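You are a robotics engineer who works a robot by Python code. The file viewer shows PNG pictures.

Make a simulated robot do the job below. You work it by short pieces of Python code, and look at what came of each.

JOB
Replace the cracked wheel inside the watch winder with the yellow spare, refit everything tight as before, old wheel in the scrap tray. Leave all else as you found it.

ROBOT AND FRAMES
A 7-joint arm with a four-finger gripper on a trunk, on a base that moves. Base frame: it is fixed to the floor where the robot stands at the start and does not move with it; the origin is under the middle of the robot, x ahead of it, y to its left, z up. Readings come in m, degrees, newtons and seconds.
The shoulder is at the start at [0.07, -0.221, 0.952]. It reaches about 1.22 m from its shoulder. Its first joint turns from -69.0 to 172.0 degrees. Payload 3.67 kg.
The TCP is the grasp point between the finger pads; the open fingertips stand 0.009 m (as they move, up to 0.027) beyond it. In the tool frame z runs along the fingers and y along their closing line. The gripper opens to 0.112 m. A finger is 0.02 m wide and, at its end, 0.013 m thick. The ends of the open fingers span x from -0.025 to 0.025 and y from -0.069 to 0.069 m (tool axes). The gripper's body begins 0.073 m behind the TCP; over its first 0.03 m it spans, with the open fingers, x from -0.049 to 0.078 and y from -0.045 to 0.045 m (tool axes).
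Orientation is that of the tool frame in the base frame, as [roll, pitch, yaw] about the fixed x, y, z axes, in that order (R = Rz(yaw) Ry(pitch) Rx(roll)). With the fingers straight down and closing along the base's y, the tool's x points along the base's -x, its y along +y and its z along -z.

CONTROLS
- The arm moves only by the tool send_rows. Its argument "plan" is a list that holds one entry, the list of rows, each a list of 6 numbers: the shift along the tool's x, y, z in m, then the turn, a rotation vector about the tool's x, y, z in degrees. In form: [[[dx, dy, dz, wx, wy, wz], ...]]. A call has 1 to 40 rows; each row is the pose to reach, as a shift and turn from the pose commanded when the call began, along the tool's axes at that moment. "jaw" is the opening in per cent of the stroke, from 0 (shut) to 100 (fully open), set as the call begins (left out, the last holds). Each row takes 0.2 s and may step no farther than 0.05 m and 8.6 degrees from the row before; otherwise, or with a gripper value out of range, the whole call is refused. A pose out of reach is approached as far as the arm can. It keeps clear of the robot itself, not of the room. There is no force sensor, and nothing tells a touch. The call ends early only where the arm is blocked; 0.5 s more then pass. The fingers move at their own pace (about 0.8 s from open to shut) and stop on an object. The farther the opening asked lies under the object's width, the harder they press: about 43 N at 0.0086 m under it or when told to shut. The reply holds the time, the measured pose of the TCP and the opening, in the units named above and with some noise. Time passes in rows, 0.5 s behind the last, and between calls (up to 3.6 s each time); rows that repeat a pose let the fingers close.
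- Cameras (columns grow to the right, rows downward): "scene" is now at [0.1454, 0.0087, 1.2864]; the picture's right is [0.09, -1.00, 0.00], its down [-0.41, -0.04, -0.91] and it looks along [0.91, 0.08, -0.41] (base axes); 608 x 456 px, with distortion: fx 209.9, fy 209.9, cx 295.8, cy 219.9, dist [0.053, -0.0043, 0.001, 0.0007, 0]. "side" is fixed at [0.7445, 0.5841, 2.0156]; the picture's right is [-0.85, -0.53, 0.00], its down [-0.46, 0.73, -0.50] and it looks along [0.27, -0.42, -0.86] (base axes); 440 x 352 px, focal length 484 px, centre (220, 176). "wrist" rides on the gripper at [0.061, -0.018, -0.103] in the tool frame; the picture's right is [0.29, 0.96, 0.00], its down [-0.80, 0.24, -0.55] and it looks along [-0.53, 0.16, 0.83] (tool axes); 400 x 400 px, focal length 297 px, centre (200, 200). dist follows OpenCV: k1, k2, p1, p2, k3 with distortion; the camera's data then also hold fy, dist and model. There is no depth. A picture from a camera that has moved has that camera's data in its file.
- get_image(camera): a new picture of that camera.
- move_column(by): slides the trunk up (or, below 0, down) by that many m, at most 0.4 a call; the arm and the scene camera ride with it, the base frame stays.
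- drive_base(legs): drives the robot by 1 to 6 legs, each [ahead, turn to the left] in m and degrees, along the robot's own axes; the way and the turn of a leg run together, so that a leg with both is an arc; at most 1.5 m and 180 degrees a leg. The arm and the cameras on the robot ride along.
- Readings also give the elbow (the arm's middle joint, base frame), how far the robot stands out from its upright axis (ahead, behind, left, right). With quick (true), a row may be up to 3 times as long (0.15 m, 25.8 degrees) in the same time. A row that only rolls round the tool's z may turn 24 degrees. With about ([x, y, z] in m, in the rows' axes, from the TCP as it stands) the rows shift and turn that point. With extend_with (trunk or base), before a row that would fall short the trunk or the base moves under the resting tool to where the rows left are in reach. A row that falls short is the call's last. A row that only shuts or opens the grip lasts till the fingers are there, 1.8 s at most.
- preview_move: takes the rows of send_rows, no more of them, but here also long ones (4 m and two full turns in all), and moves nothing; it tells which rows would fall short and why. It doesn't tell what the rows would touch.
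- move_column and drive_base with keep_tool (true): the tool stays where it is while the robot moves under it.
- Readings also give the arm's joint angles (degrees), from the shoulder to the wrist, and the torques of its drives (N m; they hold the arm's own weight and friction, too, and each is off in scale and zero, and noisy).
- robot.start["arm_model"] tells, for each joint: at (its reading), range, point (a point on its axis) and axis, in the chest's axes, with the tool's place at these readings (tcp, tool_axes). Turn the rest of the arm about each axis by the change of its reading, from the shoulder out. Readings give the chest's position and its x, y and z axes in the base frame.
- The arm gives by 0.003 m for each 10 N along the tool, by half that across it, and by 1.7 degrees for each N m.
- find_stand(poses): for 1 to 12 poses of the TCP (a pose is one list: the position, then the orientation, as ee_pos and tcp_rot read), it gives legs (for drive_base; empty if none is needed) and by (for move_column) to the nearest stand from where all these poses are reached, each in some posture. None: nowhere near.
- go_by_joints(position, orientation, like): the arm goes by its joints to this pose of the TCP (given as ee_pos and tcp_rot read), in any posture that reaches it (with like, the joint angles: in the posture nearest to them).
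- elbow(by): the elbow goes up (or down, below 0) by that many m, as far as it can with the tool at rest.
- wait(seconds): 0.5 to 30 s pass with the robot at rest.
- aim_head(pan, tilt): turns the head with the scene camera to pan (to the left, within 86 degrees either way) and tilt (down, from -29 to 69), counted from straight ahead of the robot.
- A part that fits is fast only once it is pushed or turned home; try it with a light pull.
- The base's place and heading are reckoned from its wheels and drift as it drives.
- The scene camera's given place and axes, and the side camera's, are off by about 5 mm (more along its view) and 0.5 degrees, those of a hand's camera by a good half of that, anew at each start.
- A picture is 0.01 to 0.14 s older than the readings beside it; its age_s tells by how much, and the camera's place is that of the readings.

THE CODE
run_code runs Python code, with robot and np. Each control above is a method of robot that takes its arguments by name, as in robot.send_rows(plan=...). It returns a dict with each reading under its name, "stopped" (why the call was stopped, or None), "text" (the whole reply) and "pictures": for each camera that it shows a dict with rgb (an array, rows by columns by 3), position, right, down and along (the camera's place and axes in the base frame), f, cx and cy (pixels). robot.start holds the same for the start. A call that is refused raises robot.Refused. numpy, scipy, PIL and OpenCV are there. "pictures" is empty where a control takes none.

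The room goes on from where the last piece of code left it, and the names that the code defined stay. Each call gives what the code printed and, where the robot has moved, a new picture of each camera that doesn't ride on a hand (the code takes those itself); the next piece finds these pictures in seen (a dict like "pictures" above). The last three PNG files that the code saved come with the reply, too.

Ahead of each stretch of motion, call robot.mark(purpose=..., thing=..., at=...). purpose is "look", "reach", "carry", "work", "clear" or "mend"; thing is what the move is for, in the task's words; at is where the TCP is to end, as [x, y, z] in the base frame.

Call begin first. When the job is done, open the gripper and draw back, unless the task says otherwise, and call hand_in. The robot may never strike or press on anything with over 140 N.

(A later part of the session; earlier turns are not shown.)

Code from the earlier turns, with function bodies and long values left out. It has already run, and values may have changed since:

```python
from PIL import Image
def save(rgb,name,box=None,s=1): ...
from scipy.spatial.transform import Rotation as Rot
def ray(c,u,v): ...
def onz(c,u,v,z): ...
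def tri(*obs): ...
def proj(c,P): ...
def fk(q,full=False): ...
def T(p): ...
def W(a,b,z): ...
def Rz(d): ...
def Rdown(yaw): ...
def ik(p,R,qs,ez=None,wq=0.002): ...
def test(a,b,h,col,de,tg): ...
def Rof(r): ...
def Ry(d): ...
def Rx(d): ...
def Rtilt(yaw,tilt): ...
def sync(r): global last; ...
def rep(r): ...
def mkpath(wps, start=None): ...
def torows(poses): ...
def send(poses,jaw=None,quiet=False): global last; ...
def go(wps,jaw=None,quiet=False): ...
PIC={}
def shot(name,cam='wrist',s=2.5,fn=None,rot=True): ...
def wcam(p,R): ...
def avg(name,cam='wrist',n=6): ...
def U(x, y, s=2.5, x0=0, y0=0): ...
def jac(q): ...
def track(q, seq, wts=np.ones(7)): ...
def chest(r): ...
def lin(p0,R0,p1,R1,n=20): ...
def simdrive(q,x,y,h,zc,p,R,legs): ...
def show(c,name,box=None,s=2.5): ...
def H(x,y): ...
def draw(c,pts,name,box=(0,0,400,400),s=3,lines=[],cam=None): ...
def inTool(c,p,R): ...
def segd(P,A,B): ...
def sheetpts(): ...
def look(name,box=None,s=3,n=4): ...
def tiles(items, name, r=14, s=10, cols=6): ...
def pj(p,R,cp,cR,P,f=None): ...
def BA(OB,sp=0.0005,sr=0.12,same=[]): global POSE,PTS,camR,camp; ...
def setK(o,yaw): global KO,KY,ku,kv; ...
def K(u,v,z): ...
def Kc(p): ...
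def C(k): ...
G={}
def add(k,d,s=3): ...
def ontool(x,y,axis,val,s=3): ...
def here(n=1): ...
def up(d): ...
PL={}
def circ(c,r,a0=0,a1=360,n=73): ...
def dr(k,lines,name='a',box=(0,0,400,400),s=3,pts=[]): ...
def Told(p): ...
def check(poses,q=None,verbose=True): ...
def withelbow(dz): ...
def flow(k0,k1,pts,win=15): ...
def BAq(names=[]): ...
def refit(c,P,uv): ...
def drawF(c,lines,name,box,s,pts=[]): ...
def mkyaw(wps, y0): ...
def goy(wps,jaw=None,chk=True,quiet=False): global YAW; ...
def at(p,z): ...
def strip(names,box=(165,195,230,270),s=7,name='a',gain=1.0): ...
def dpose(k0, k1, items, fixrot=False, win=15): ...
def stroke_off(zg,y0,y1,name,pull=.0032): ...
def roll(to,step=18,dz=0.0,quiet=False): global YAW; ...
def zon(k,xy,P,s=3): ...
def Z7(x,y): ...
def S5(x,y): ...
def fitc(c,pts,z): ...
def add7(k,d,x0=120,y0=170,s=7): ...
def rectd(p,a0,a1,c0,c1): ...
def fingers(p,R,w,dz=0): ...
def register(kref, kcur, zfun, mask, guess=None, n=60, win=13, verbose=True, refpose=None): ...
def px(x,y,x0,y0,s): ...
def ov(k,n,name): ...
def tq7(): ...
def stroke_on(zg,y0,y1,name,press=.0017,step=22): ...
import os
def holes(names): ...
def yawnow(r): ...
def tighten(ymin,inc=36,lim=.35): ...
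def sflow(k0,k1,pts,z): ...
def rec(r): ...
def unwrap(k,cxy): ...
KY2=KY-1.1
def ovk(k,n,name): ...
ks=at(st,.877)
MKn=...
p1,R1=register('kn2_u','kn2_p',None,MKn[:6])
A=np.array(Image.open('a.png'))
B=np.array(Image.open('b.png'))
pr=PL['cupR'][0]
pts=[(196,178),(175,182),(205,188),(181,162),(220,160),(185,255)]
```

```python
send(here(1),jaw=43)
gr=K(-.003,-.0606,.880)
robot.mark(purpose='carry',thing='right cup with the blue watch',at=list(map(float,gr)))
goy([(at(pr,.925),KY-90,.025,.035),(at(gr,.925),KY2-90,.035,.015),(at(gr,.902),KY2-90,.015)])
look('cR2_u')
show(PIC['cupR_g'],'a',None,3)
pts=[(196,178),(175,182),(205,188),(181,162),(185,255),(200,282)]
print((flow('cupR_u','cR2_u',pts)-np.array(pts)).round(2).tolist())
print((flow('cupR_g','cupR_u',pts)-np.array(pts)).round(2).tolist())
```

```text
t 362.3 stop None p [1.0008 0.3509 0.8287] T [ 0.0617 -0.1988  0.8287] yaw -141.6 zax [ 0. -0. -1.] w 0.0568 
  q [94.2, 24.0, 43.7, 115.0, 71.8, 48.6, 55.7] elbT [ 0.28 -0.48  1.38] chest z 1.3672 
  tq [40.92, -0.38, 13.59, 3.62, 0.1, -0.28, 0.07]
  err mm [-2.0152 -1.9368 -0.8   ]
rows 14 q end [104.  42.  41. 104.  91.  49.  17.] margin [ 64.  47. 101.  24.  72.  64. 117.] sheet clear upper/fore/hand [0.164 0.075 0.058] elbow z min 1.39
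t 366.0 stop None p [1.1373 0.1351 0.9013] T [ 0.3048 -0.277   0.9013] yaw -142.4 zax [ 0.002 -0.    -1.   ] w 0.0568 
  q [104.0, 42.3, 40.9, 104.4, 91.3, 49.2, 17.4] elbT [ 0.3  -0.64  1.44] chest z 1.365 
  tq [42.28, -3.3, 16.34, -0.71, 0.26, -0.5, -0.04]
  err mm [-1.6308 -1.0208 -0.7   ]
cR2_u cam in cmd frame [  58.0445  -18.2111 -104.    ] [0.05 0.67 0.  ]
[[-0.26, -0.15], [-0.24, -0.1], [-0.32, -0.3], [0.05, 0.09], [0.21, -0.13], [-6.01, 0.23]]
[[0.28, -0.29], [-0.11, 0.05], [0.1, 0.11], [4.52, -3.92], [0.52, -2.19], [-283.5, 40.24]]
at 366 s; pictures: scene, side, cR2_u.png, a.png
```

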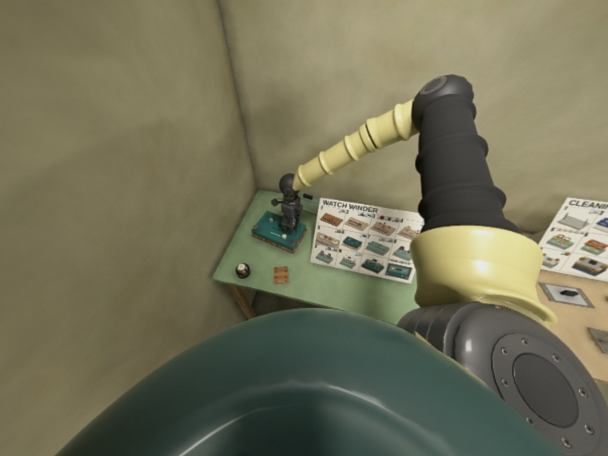

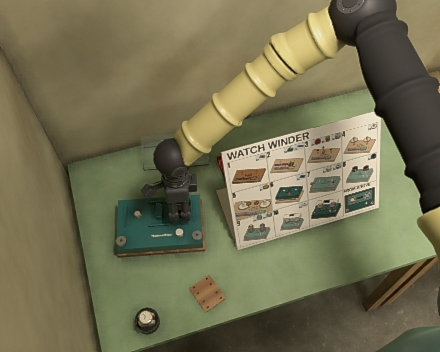

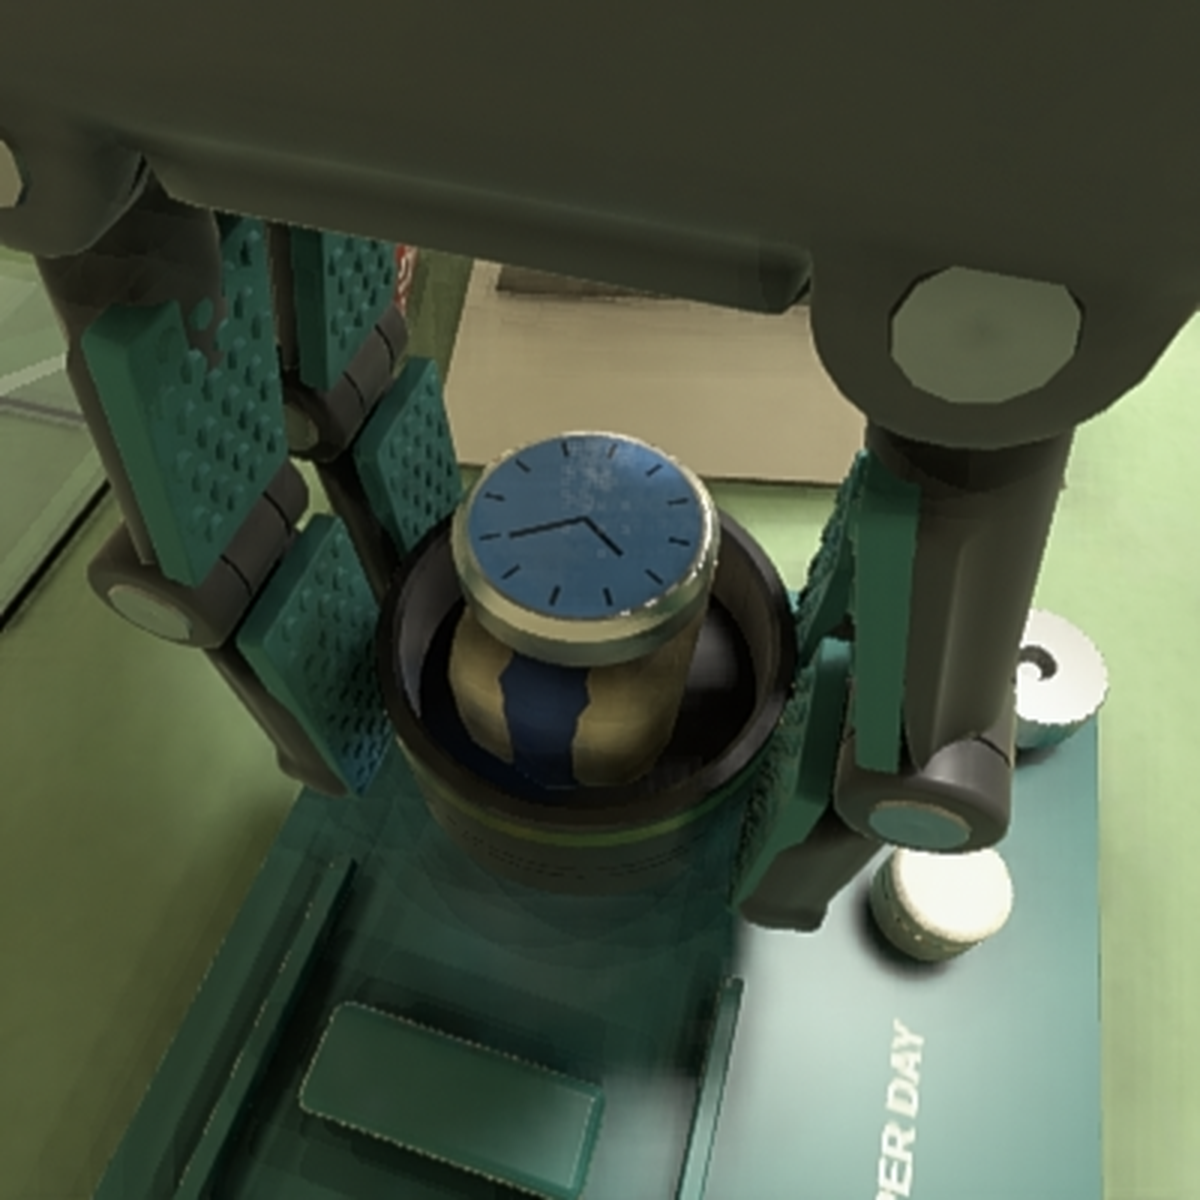

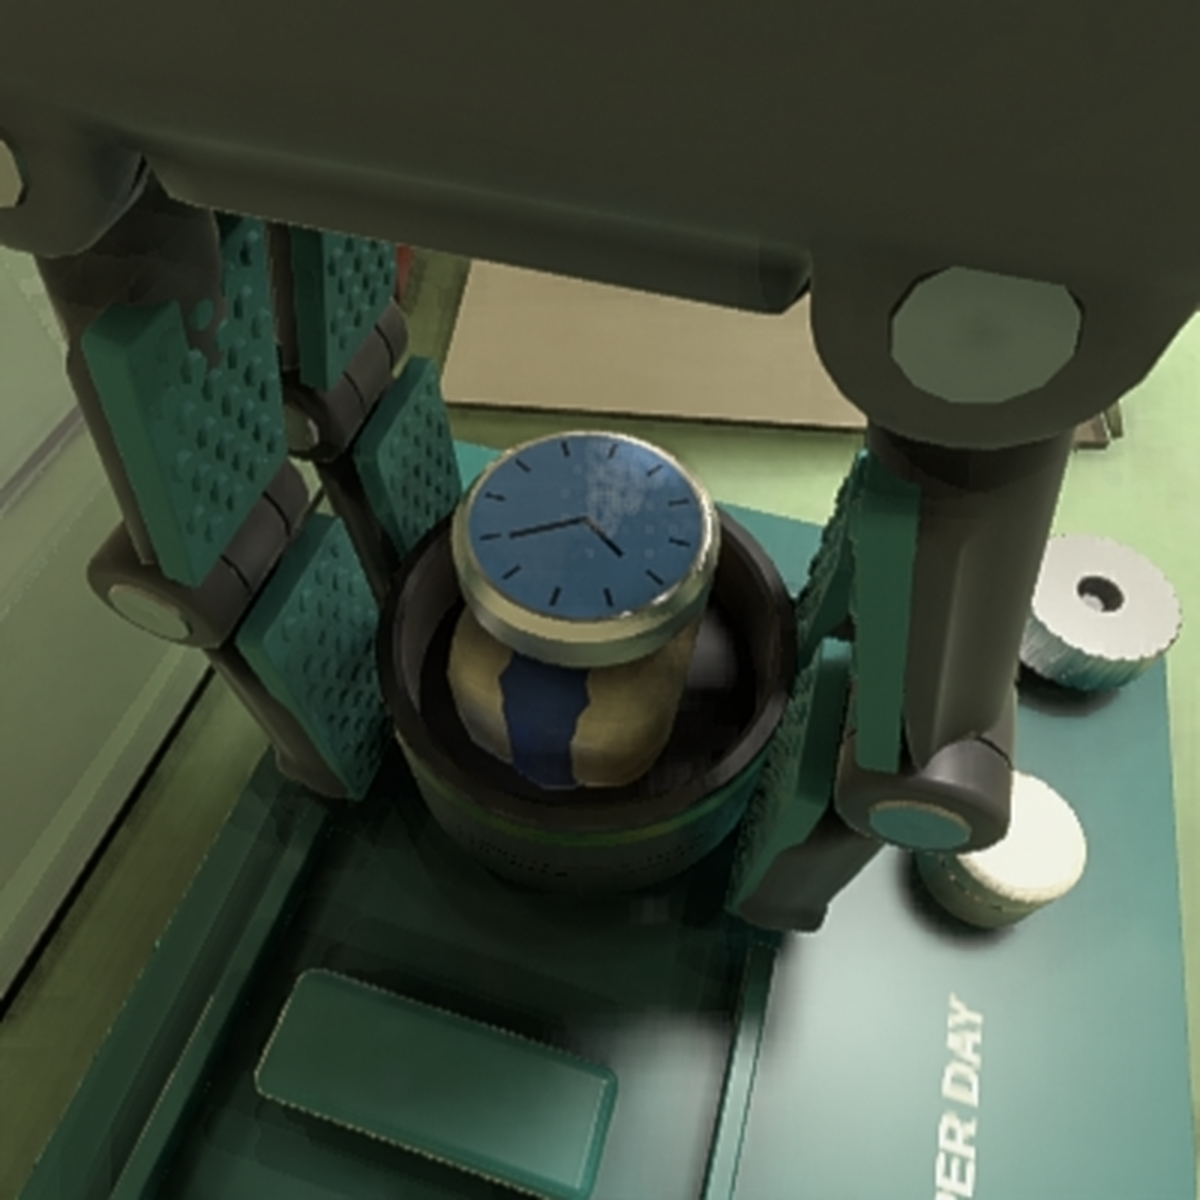

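```python
MRc=[(968,1010,.848),(960,1070,.848),(955,1130,.848),(312,975,.8705),(262,1085,.8705),(610,1078,.8705)]
MRb=[(1080,860,.863),(1040,895,.862),(990,920,.849),(1100,595,.8628),(1172,630,.8628),(1130,655,.8628)]
g0,Rg=G['cupR'][0],Rdown(KY-90)
for k in ['cupR_u','cR2_u']:
    for M in (MRc,MRb,MRc+MRb):
        p1,R1=register('cupR_g',k,None,M,guess=(at(g0,.902),Rg))
strip(['cupR_u','cR2_u'],(270,190,400,400),5,'a')
```

```text
cupR_u vs cupR_g off cmd uvz mm [-0.16 -0.24  0.88] turn [ 0.02  0.02 -0.18] res [0.1 0.  0.1 0.3 0.1 0.2]
cupR_u vs cupR_g off cmd uvz mm [-0.33 -0.05  0.32] turn [0.14 0.01 0.16] res [0.2 0.7 0.6 0.3 0.2]
cupR_u vs cupR_g off cmd uvz mm [-0.13 -0.31  0.73] turn [ 0.12 -0.05 -0.15] res [0.1 0.1 0.1 0.3 0.1 0.2 0.4 0.3 1.1 0.5 0.1]
cR2_u vs cupR_g off cmd uvz mm [-1.15 -0.09  0.5 ] turn [ 0.05  0.11 -0.05] res [0.1 0.  0.1 0.4 0.1 2. ]
cR2_u vs cupR_g off cmd uvz mm [-1.08  0.2  -0.02] turn [0.06 0.03 0.46] res [0.3 0.3 0.4 0.1 0.1]
cR2_u vs cupR_g off cmd uvz mm [-0.53 -0.4  -0.36] turn [0.77 0.05 0.12] res [0.2 0.  0.  0.5 0.1 2.2 0.4 0.2 0.4 0.4 0.3]
at 366 s; pictures: a.png
```

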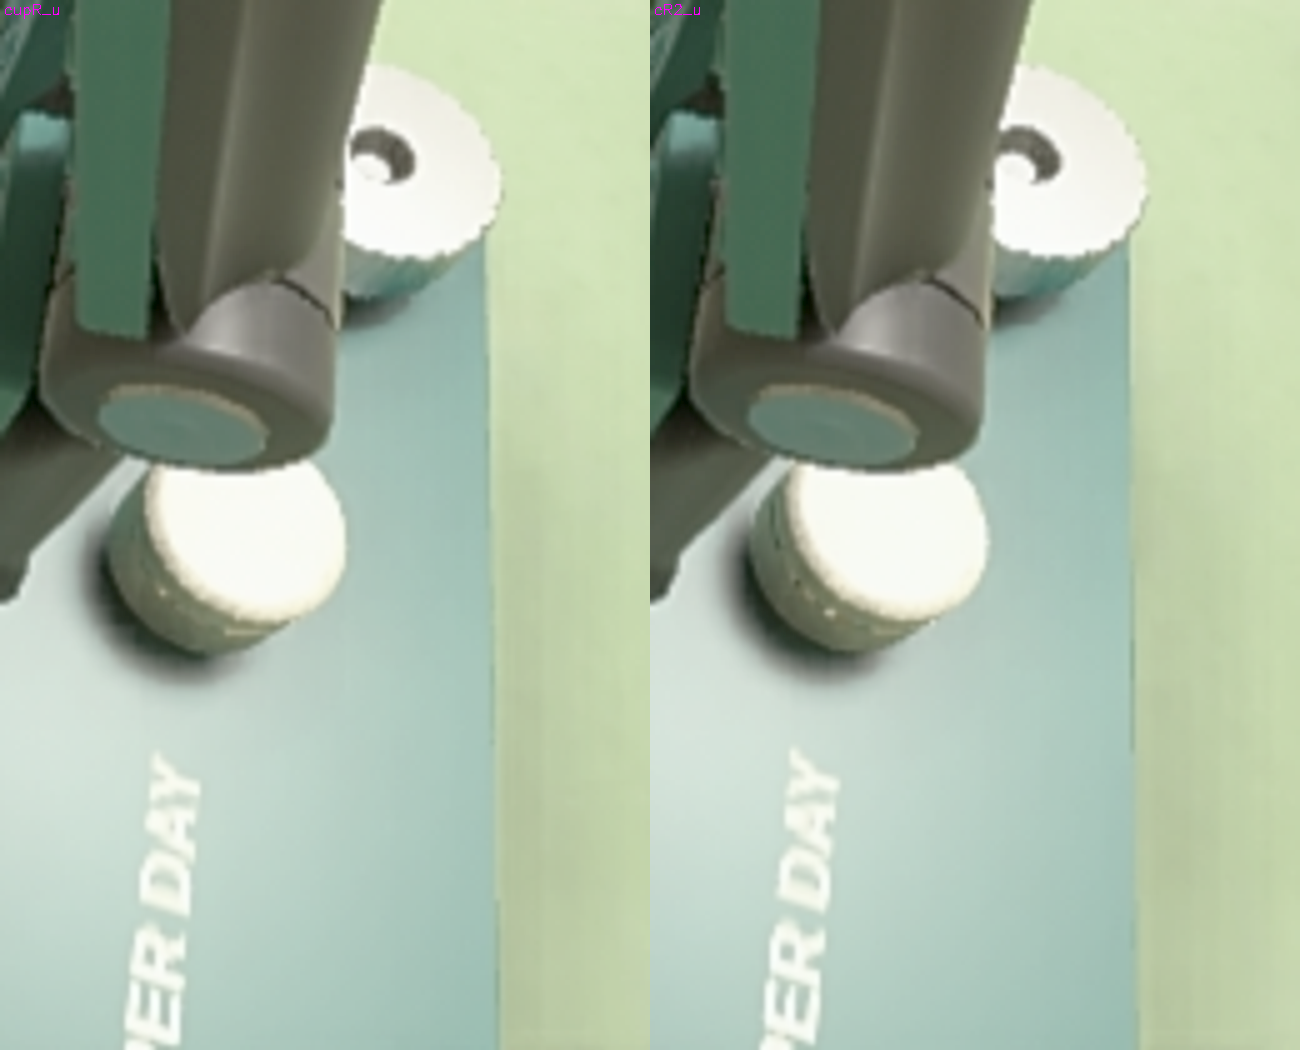

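```python
gr=gr+.0009*ku
goy([(at(gr,.892),KY2-90,.005)],chk=False);look('cR2_v')
p1,R1=register('cupR_g','cR2_v',None,MRc[:5],guess=(at(g0,.892),Rg));d=p1-g0
p2,R2=register('cupR_g','cR2_v',None,MRb,guess=(at(g0,.892),Rg))
os.remove('cR2_v.png')
if np.linalg.norm(d[:2])<.0009:
    robot.mark(purpose='work',thing='right cup with the blue watch',at=list(map(float,gr)))
    goy([(at(gr,.883),KY2-90,.003)],chk=False);look('cR2_w')
    p1,R1=register('cupR_g','cR2_w',None,MRc[:5],guess=(at(g0,.883),Rg))
    strip(['cupR_g','cR2_w'],(100,130,400,400),3,'cR2_w')
```

```text
t 367.0 stop None p [1.1383 0.1369 0.8922] T [ 0.3044 -0.275   0.8922] yaw -142.5 zax [ 0.001  0.001 -1.   ] w 0.0568 
  q [103.2, 41.9, 40.7, 103.7, 91.0, 48.5, 17.5] elbT [ 0.3  -0.64  1.43] chest z 1.365 
  tq [42.7, -3.2, 15.79, -0.45, 0.19, -0.46, 0.03]
  err mm [-1.1922  1.4826  0.2   ]
cR2_v cam in cmd frame [  57.7414  -18.574  -103.9   ] [ 0.16  0.52 -0.05]
cR2_v vs cupR_g off cmd uvz mm [-0.37  0.18  0.75] turn [0.05 0.02 0.02] res [0.1 0.1 0.1 0.2 0.2]
cR2_v vs cupR_g off cmd uvz mm [-0.32  0.26  0.29] turn [0.04 0.04 0.31] res [0.6 0.2 0.3 0.1 0.2]
t 368.0 stop None p [1.1391 0.1343 0.8844] T [ 0.3067 -0.2764  0.8844] yaw -142.5 zax [ 0.004  0.001 -1.   ] w 0.0568 
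  q [102.5, 41.7, 40.6, 103.3, 90.6, 48.0, 17.7] elbT [ 0.3  -0.64  1.43] chest z 1.3651 
  tq [39.86, -4.17, 13.9, -0.56, 0.3, -0.45, -0.02]
  err mm [-0.3922 -1.1174  1.4   ]
cR2_w cam in cmd frame [  57.1936  -17.86   -105.2   ] [0.12 0.7  0.01]
cR2_w vs cupR_g off cmd uvz mm [-0.23 -0.15  2.57] turn [ 0.04  0.   -0.03] res [0.  0.1 0.  0.1 0.1]
at 368 s; pictures: scene, side, cR2_w.png
```

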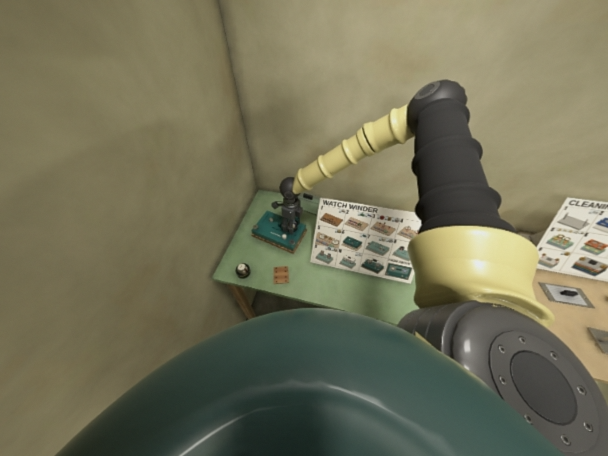

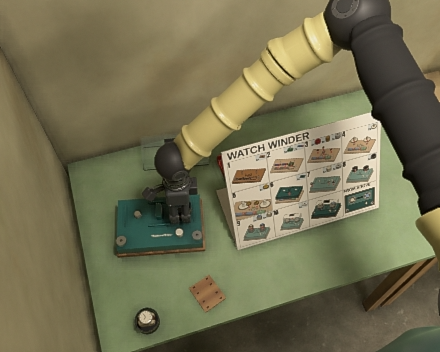

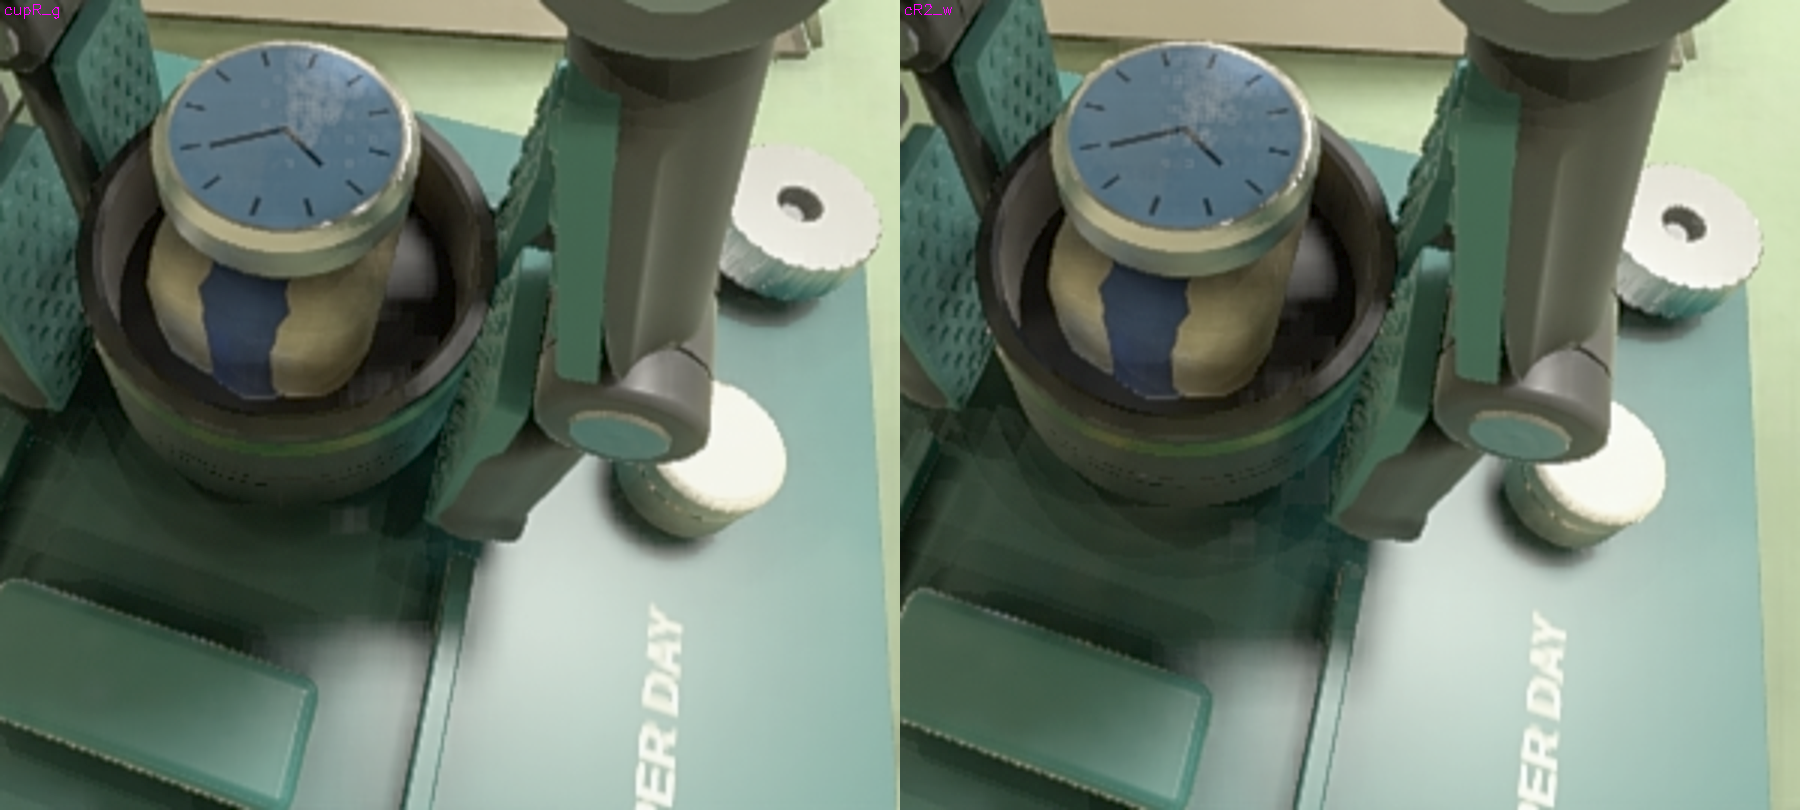

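```python
goy([(at(gr,.8795),KY2-90,.002)],chk=False);look('cR2_x')
p1,R1=register('cupR_g','cR2_x',None,MRc[:5],guess=(at(g0,.882),Rg));print('above seat mm',(p1[2]-g0[2])*1000)
strip(['cupR_g','cR2_x'],(100,130,400,400),3,'cR2_x')
```

```text
t 368.9 stop None p [1.1387 0.1347 0.8828] T [ 0.3061 -0.2764  0.8828] yaw -142.5 zax [ 0.004  0.001 -1.   ] w 0.0568 
  q [102.3, 41.6, 40.6, 103.0, 90.6, 47.9, 17.5] elbT [ 0.3  -0.64  1.42] chest z 1.3653 
  tq [36.7, -3.36, 12.36, -1.39, 0.15, -0.48, -0.02]
  err mm [-0.7922 -0.7174  3.3   ]
cR2_x cam in cmd frame [  57.7045  -18.8545 -107.4   ] [0.01 0.71 0.09]
cR2_x vs cupR_g off cmd uvz mm [0.18 0.14 1.72] turn [ 0.03 -0.02 -0.04] res [0.  0.  0.  0.1 0.1]
above seat mm 3.7155060626605785
at 369 s; pictures: scene, side, cR2_x.png
```

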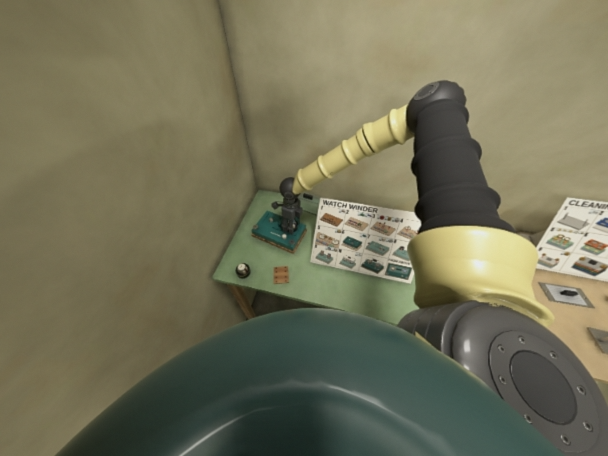

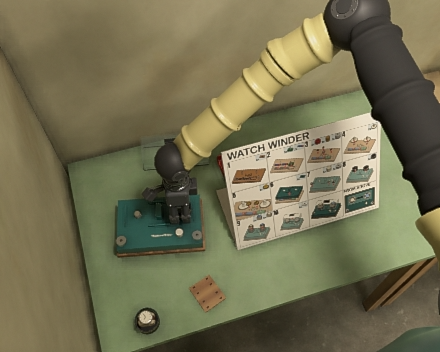

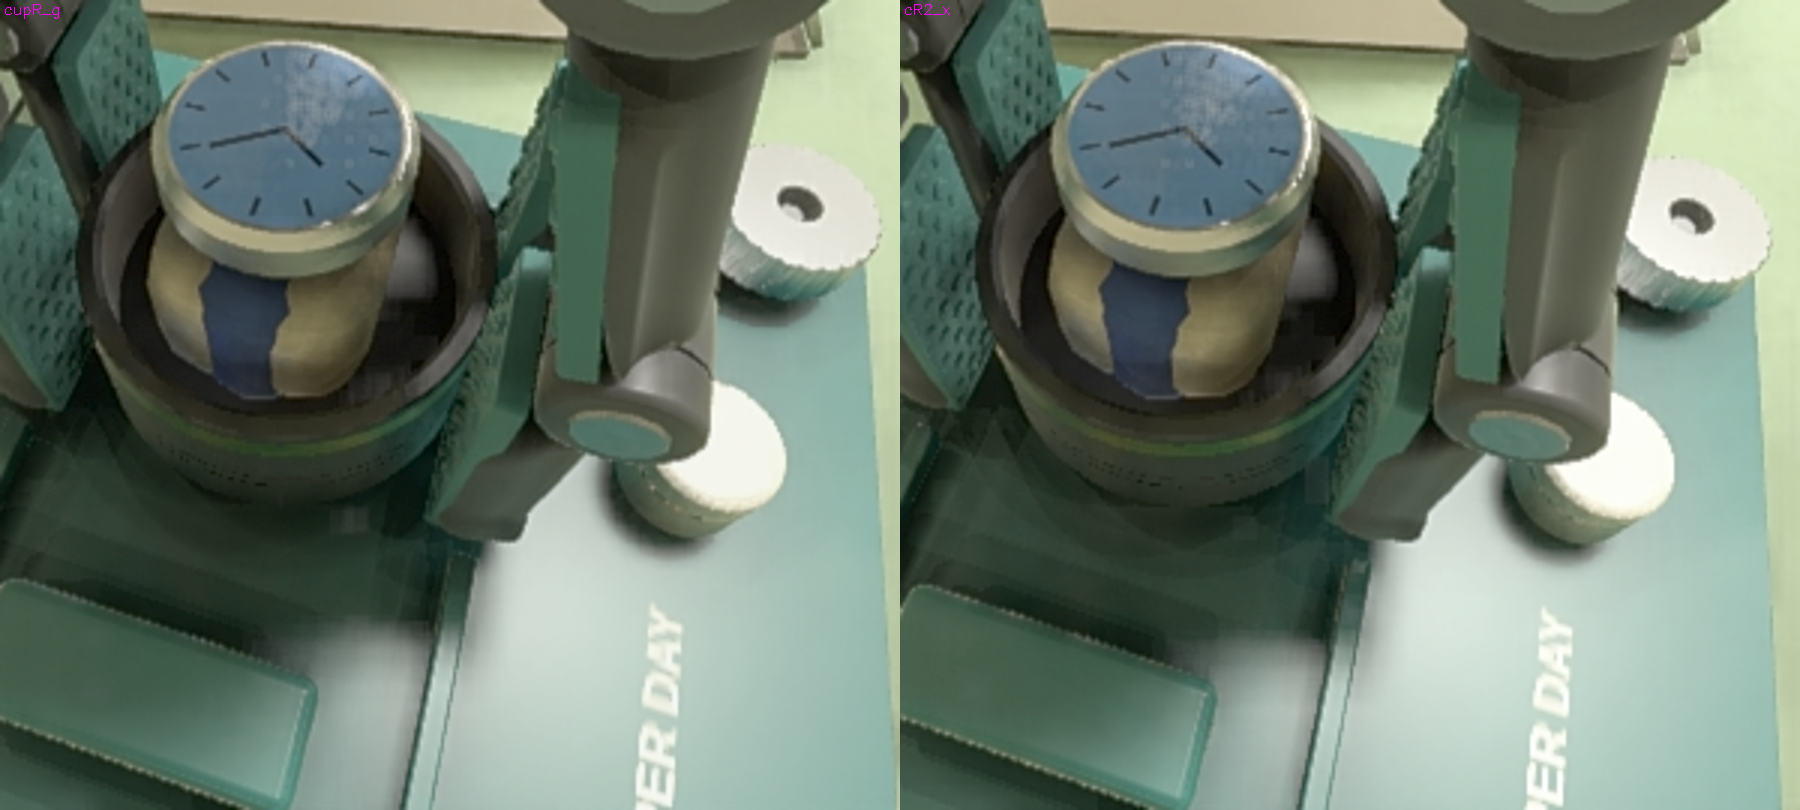

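```python
goy([(at(gr,.8735),KY2-90,.002)],chk=False);look('cR2_y')
p1,R1=register('cupR_g','cR2_y',None,MRc[:5],guess=(at(g0,.881),Rg));print('above seat mm',(p1[2]-g0[2])*1000)
p1,R1=register('cupR_g','cR2_y',None,MRb,guess=(at(g0,.881),Rg));print('above seat mm',(p1[2]-g0[2])*1000)
strip(['cupR_g','cR2_y'],(100,130,400,400),3,'cR2_y')
```

```text
t 369.8 stop None p [1.139  0.1362 0.8773] T [ 0.3054 -0.275   0.8773] yaw -142.5 zax [ 0.005 -0.003 -1.   ] w 0.0568 
  q [101.9, 41.3, 40.5, 102.7, 90.3, 47.6, 17.9] elbT [ 0.3  -0.63  1.42] chest z 1.3654 
  tq [35.7, -3.34, 10.72, -0.09, 0.35, -0.64, -0.08]
  err mm [-0.4922  0.7826  3.8   ]
cR2_y cam in cmd frame [  58.8761  -18.0817 -108.2   ] [-0.08  0.72 -0.01]
cR2_y vs cupR_g off cmd uvz mm [-0.12  0.24 -1.83] turn [ 0.02 -0.01 -0.05] res [0.1 0.  0.1 0.1 0.1]
above seat mm -0.8298680052200025
cR2_y vs cupR_g off cmd uvz mm [ 0.16  0.14 -1.85] turn [-0.09 -0.09 -0.01] res [0.7 0.3 0.2 0.1 0.3]
above seat mm -0.8472879305800873
at 370 s; pictures: scene, side, cR2_y.png
```

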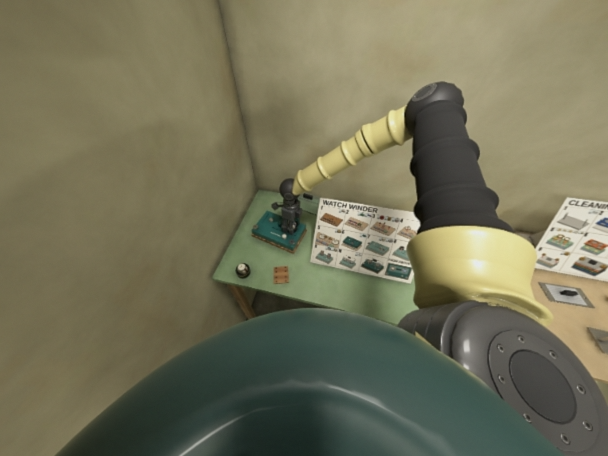

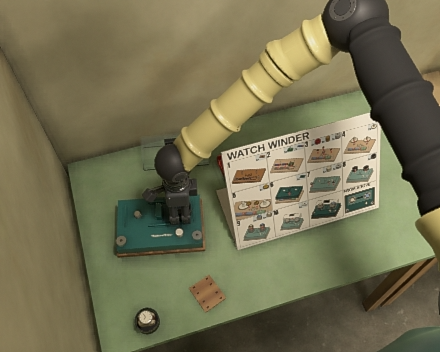

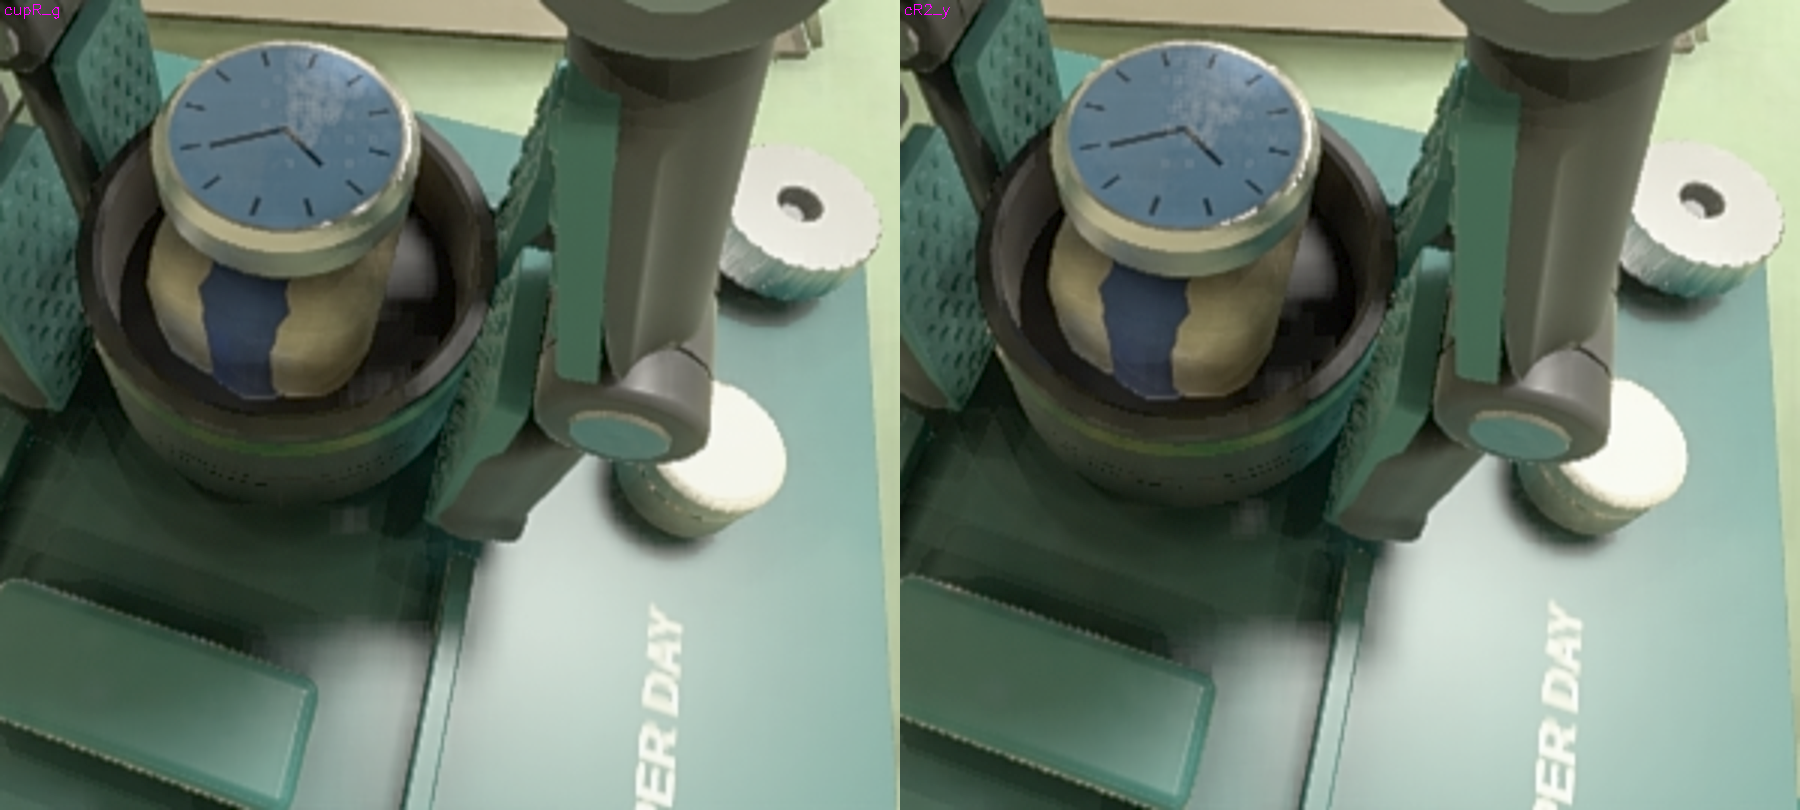

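```python
goy([(at(gr,.8812),KY2-90,.004)],chk=False);look('cR2_z')
p1,R1=register('cupR_g','cR2_z',None,MRc[:5],guess=(at(g0,.881),Rg));print('above seat mm',(p1[2]-g0[2])*1000)
p1,R1=register('cupR_g','cR2_z',None,MRb,guess=(at(g0,.881),Rg));print('above seat mm',(p1[2]-g0[2])*1000)
strip(['cupR_g','cR2_z'],(100,130,400,400),3,'cR2_z')
```

```text
t 370.6 stop None p [1.1382 0.1352 0.8801] T [ 0.3054 -0.2763  0.8801] yaw -142.5 zax [ 0.001  0.001 -1.   ] w 0.0568 
  q [102.2, 41.5, 40.5, 103.0, 90.6, 47.8, 17.6] elbT [ 0.3  -0.63  1.42] chest z 1.3655 
  tq [42.6, -4.37, 16.04, -0.72, 0.06, -0.45, 0.04]
  err mm [-1.2922 -0.2174 -1.1   ]
cR2_z cam in cmd frame [  58.2175  -18.2088 -102.9   ] [0.14 0.56 0.01]
cR2_z vs cupR_g off cmd uvz mm [-0.09  0.21  0.8 ] turn [ 0.05  0.04 -0.  ] res [0.  0.  0.  0.3 0.2]
above seat mm 1.8016387203972917
cR2_z vs cupR_g off cmd uvz mm [0.06 0.07 0.63] turn [ 0.05 -0.05  0.12] res [0.6 0.2 0.1 0.  0.1]
above seat mm 1.630347207566274
at 371 s; pictures: scene, side, cR2_z.png
```

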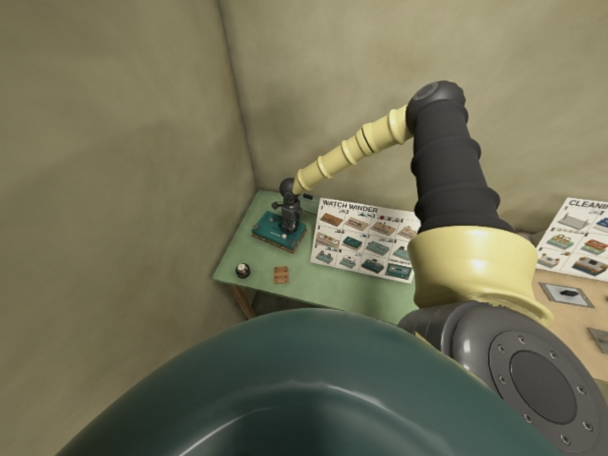

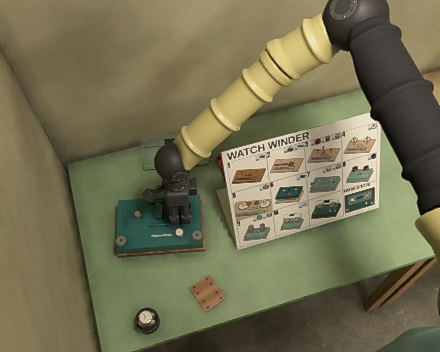

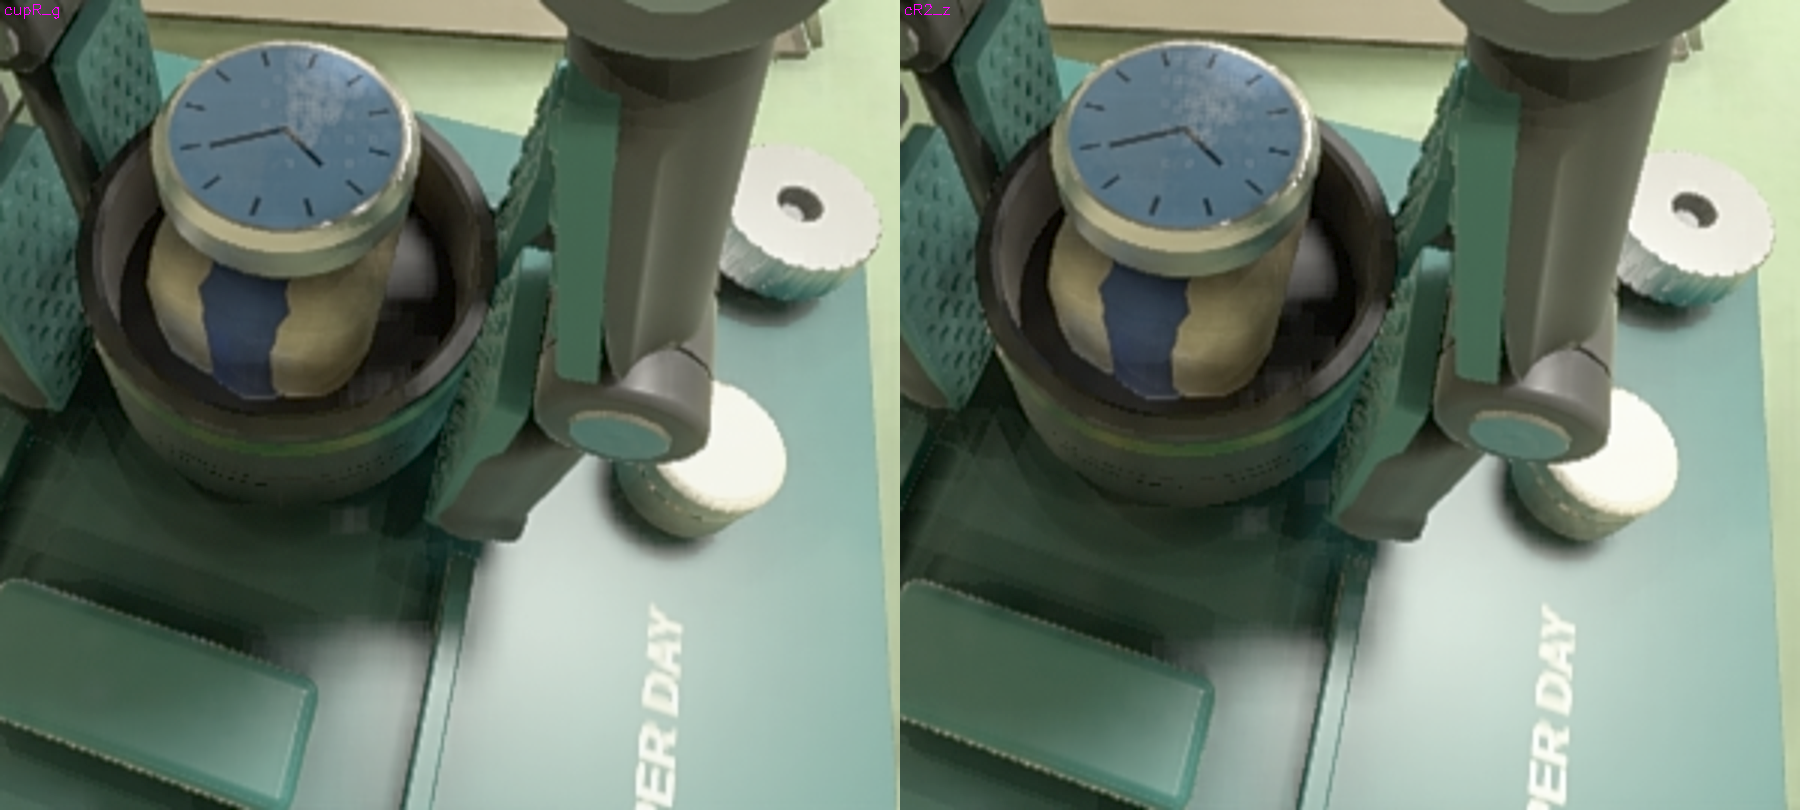

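```python
for k in ['cupL_0','cupL_g','cupL_l','cupL_u','cupR_0','cupR_g','cupR_u','cR2_u','cR2_v','cR2_w','cR2_x','cR2_y','cR2_z','knob_0','knob_g','knob_u','old_0','old_g','old_l','sp_2','sp_3','sp_4','sp_5']:
    c=PIC[k];d=c['tcp'][0]-c['cmd'][0];print(k,Kc(c['cmd'][0]).round(4),'meas-cmd uvz',(np.array([d@ku,d@kv,d[2]])*1000).round(2),np.degrees(Rot.from_matrix(c['tcp'][1]@c['cmd'][1].T).as_rotvec()).round(2),c['w'])
register('cupR_g','cupR_0',None,MRc[:5])
pts=[(196,178),(175,182),(205,188),(185,255)]
for k in ['cupR_0','cR2_v','cR2_w','cR2_x','cR2_y','cR2_z']: print(k,(flow('cupR_g',k,pts)-np.array(pts)).round(2).tolist())
strip(['cupL_g','cupL_l'],(0,100,400,400),2,'a')
show(PIC['sheet1'],'b',None,3) if PIC['sheet1']['rgb'].shape[0]==400 else save(PIC['sheet1']['rgb'],'b.png',None,2)
```

```text
cupL_0 [0.0003 0.0573 0.88  ] meas-cmd uvz [ 3.87 -3.67 -0.71] [ 0.35 -0.06 -0.08] 0.076
cupL_g [0.0003 0.0573 0.88  ] meas-cmd uvz [ 0.8  -3.58 -0.68] [ 0.15 -0.32 -0.11] 0.0568
cupL_l [0.0003 0.0573 0.888 ] meas-cmd uvz [ 2.74 -4.18 -1.57] [ 0.34 -0.32 -0.06] 0.0568
cupL_u [0.0003 0.0573 0.902 ] meas-cmd uvz [ 2.91 -4.28 -0.28] [ 0.28 -0.4  -0.07] 0.0568
cupR_0 [-0.    -0.058  0.88 ] meas-cmd uvz [ 0.81 -3.96 -1.05] [ 0.58 -0.2  -0.08] 0.0676
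cupR_g [-0.    -0.058  0.88 ] meas-cmd uvz [ 1.21 -4.   -1.3 ] [ 0.61 -0.21 -0.07] 0.0566
cupR_u [-0.    -0.058  0.902] meas-cmd uvz [ 1.87 -4.54 -1.65] [ 0.5  -0.3  -0.14] 0.0566
cR2_u [-0.003  -0.0606  0.902 ] meas-cmd uvz [ 2.42 -3.77 -0.82] [ 0.45 -0.5  -0.  ] 0.0568
cR2_v [-0.0021 -0.0606  0.892 ] meas-cmd uvz [ 1.91 -4.32 -0.81] [ 0.44 -0.32  0.05] 0.0568
cR2_w [-0.0021 -0.0606  0.883 ] meas-cmd uvz [ 2.63 -4.57  0.32] [ 0.52 -0.49 -0.01] 0.0568
cR2_x [-0.0021 -0.0606  0.8795] meas-cmd uvz [ 1.73 -4.06  2.54] [ 0.44 -0.55 -0.09] 0.0568
cR2_y [-0.0021 -0.0606  0.8735] meas-cmd uvz [ 2.82 -2.85  3.37] [ 0.37 -0.62  0.01] 0.0568
cR2_z [-0.0021 -0.0606  0.8812] meas-cmd uvz [ 2.25 -3.78 -1.84] [ 0.45 -0.36 -0.01] 0.0568
knob_0 [-0.0638 -0.0526  0.877 ] meas-cmd uvz [ 2.3  -3.16 -1.42] [ 0.35  0.1  -0.05] 0.029
knob_g [-0.0638 -0.0526  0.877 ] meas-cmd uvz [ 1.27 -3.87 -1.45] [ 0.11 -0.44 -0.02] 0.0152
knob_u [-0.0638 -0.0526  0.897 ] meas-cmd uvz [ 1.92 -4.44  0.15] [ 0.12 -0.44 -0.06] 0.0152
old_0 [-0.0277 -0.0359  0.8575] meas-cmd uvz [ 1.77 -3.47 -1.43] [ 0.28 -0.28  0.04] 0.0177
old_g [-0.0277 -0.0359  0.8575] meas-cmd uvz [ 1.6  -3.82 -1.65] [ 0.33 -0.25  0.01] 0.0127
old_l [-0.0277 -0.0359  0.8635] meas-cmd uvz [ 2.18 -5.57 -1.14] [ 0.35 -0.21 -0.03] 0.0127
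sp_2 [-0.0286 -0.0364  0.868 ] meas-cmd uvz [ 2.51 -5.72 -2.78] [ 0.41 -0.46 -0.05] 0.0128
sp_3 [-0.0286 -0.0364  0.8555] meas-cmd uvz [ 2.88 -5.03  0.63] [ 0.4  -0.58  0.02] 0.0128
sp_4 [-0.0286 -0.0364  0.8535] meas-cmd uvz [ 2.94 -5.08  2.64] [ 0.41 -0.69  0.  ] 0.0128
sp_5 [-0.0286 -0.0364  0.8587] meas-cmd uvz [ 2.92 -5.41 -1.82] [ 0.38 -0.42  0.04] 0.0128
cupR_0 vs cupR_g off cmd uvz mm [-0.14  0.15 -0.07] turn [0.03 0.04 0.03] res [0.  0.1 0.  0.2 0.1]
cupR_0 [[-0.44, -0.07], [-0.43, -0.13], [-0.54, -0.18], [-0.52, -0.6]]
cR2_v [[0.04, -0.38], [-0.3, -0.05], [-0.38, -0.31], [0.31, 0.14]]
cR2_w [[-0.02, -0.18], [-0.3, -0.06], [-0.27, -0.24], [0.18, 0.19]]
cR2_x [[-0.01, -0.18], [-0.3, -0.06], [-0.3, -0.29], [0.09, 0.21]]
cR2_y [[0.05, -0.01], [-0.21, -0.07], [-0.3, -0.28], [0.22, 0.17]]
cR2_z [[-0.03, -0.15], [-0.3, -0.07], [-0.33, -0.32], [0.16, 0.13]]
at 371 s; pictures: a.png, b.png
```

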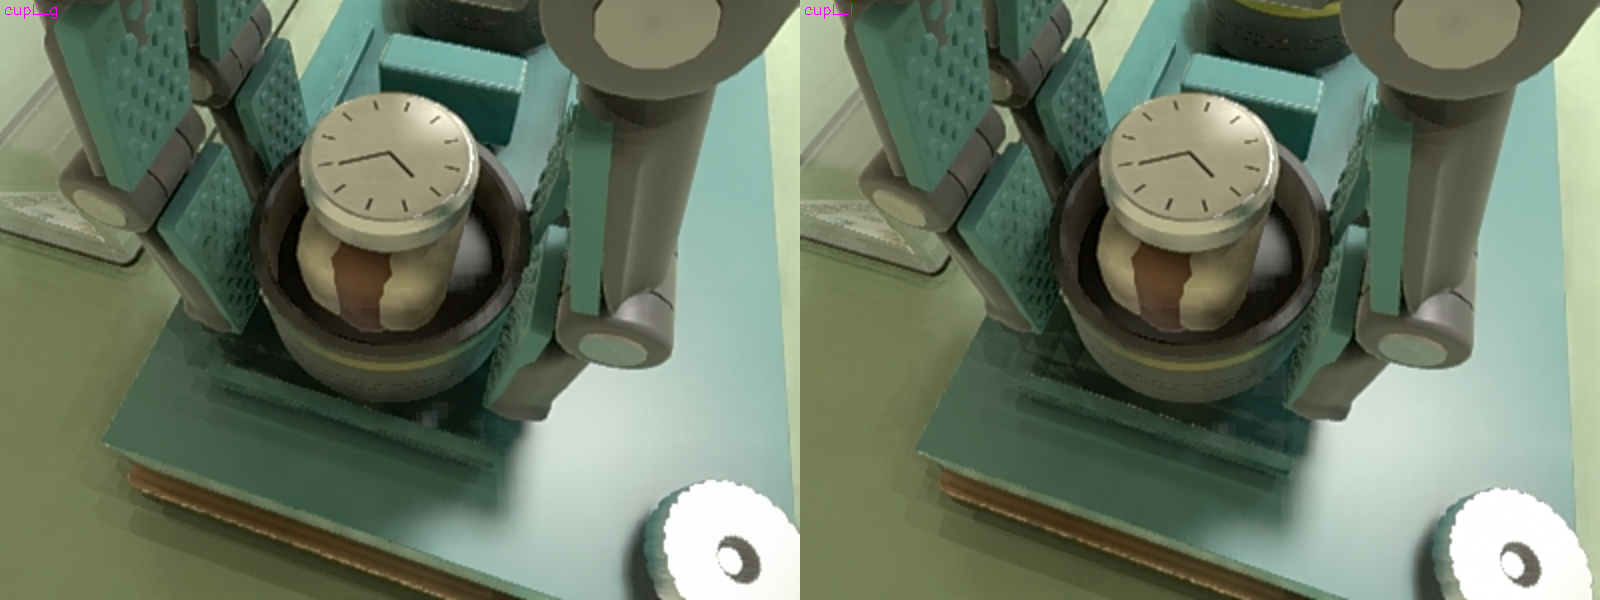

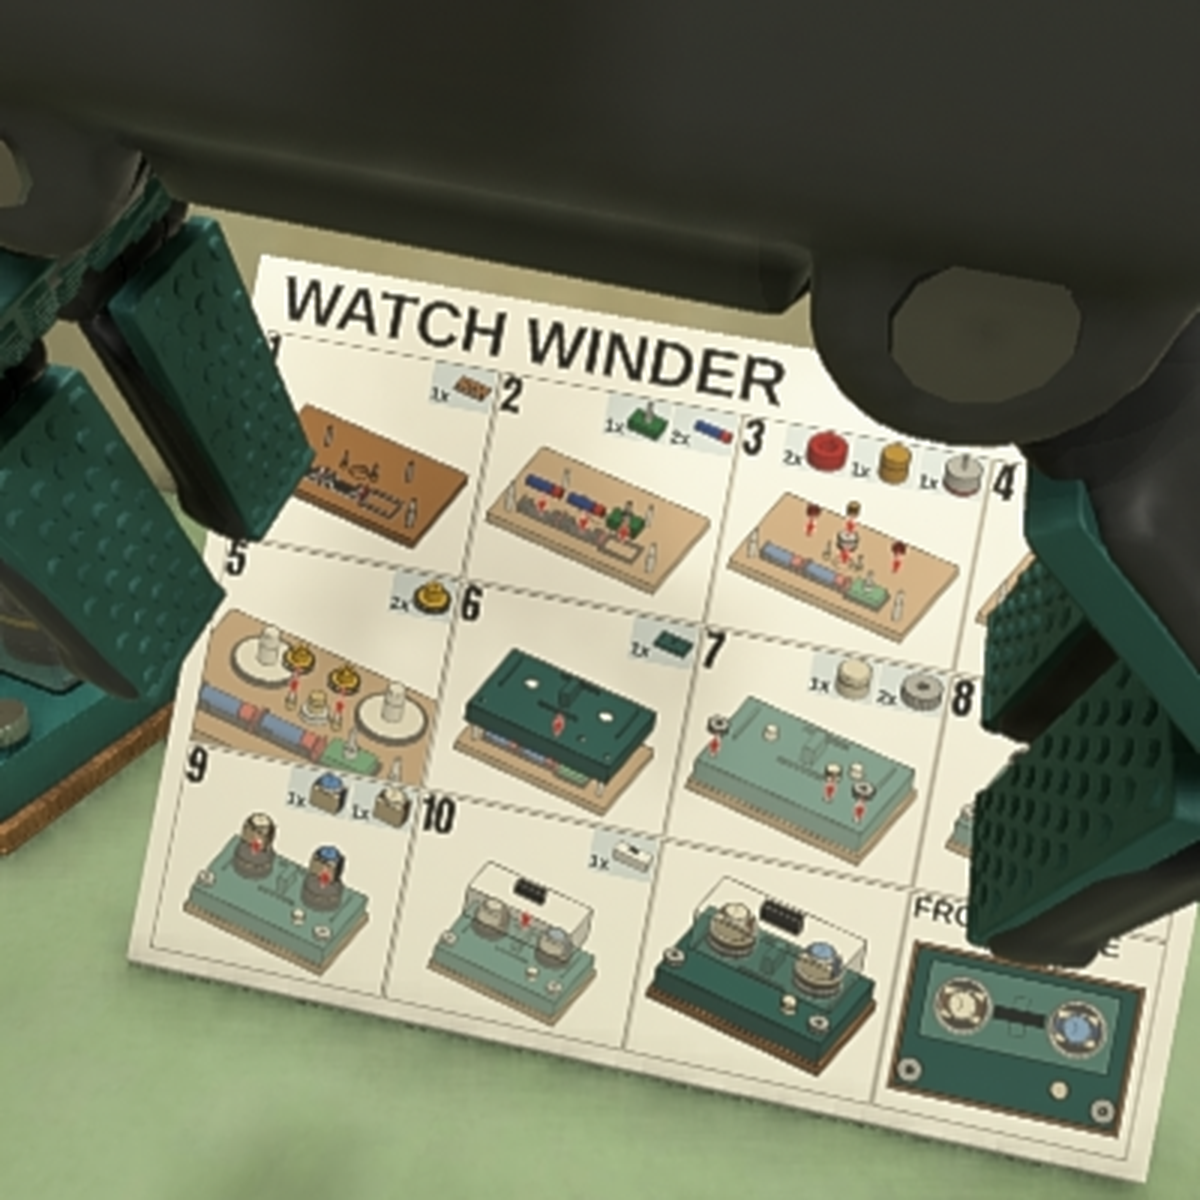

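```python
show(PIC['w1'],'a',None,3);show(PIC['w2'],'b',None,3)
a=avg('s12','side');save(a['rgb'],'c.png',(225,115,385,250),8)
```

```text
at 371 s; pictures: a.png, b.png, c.png
```

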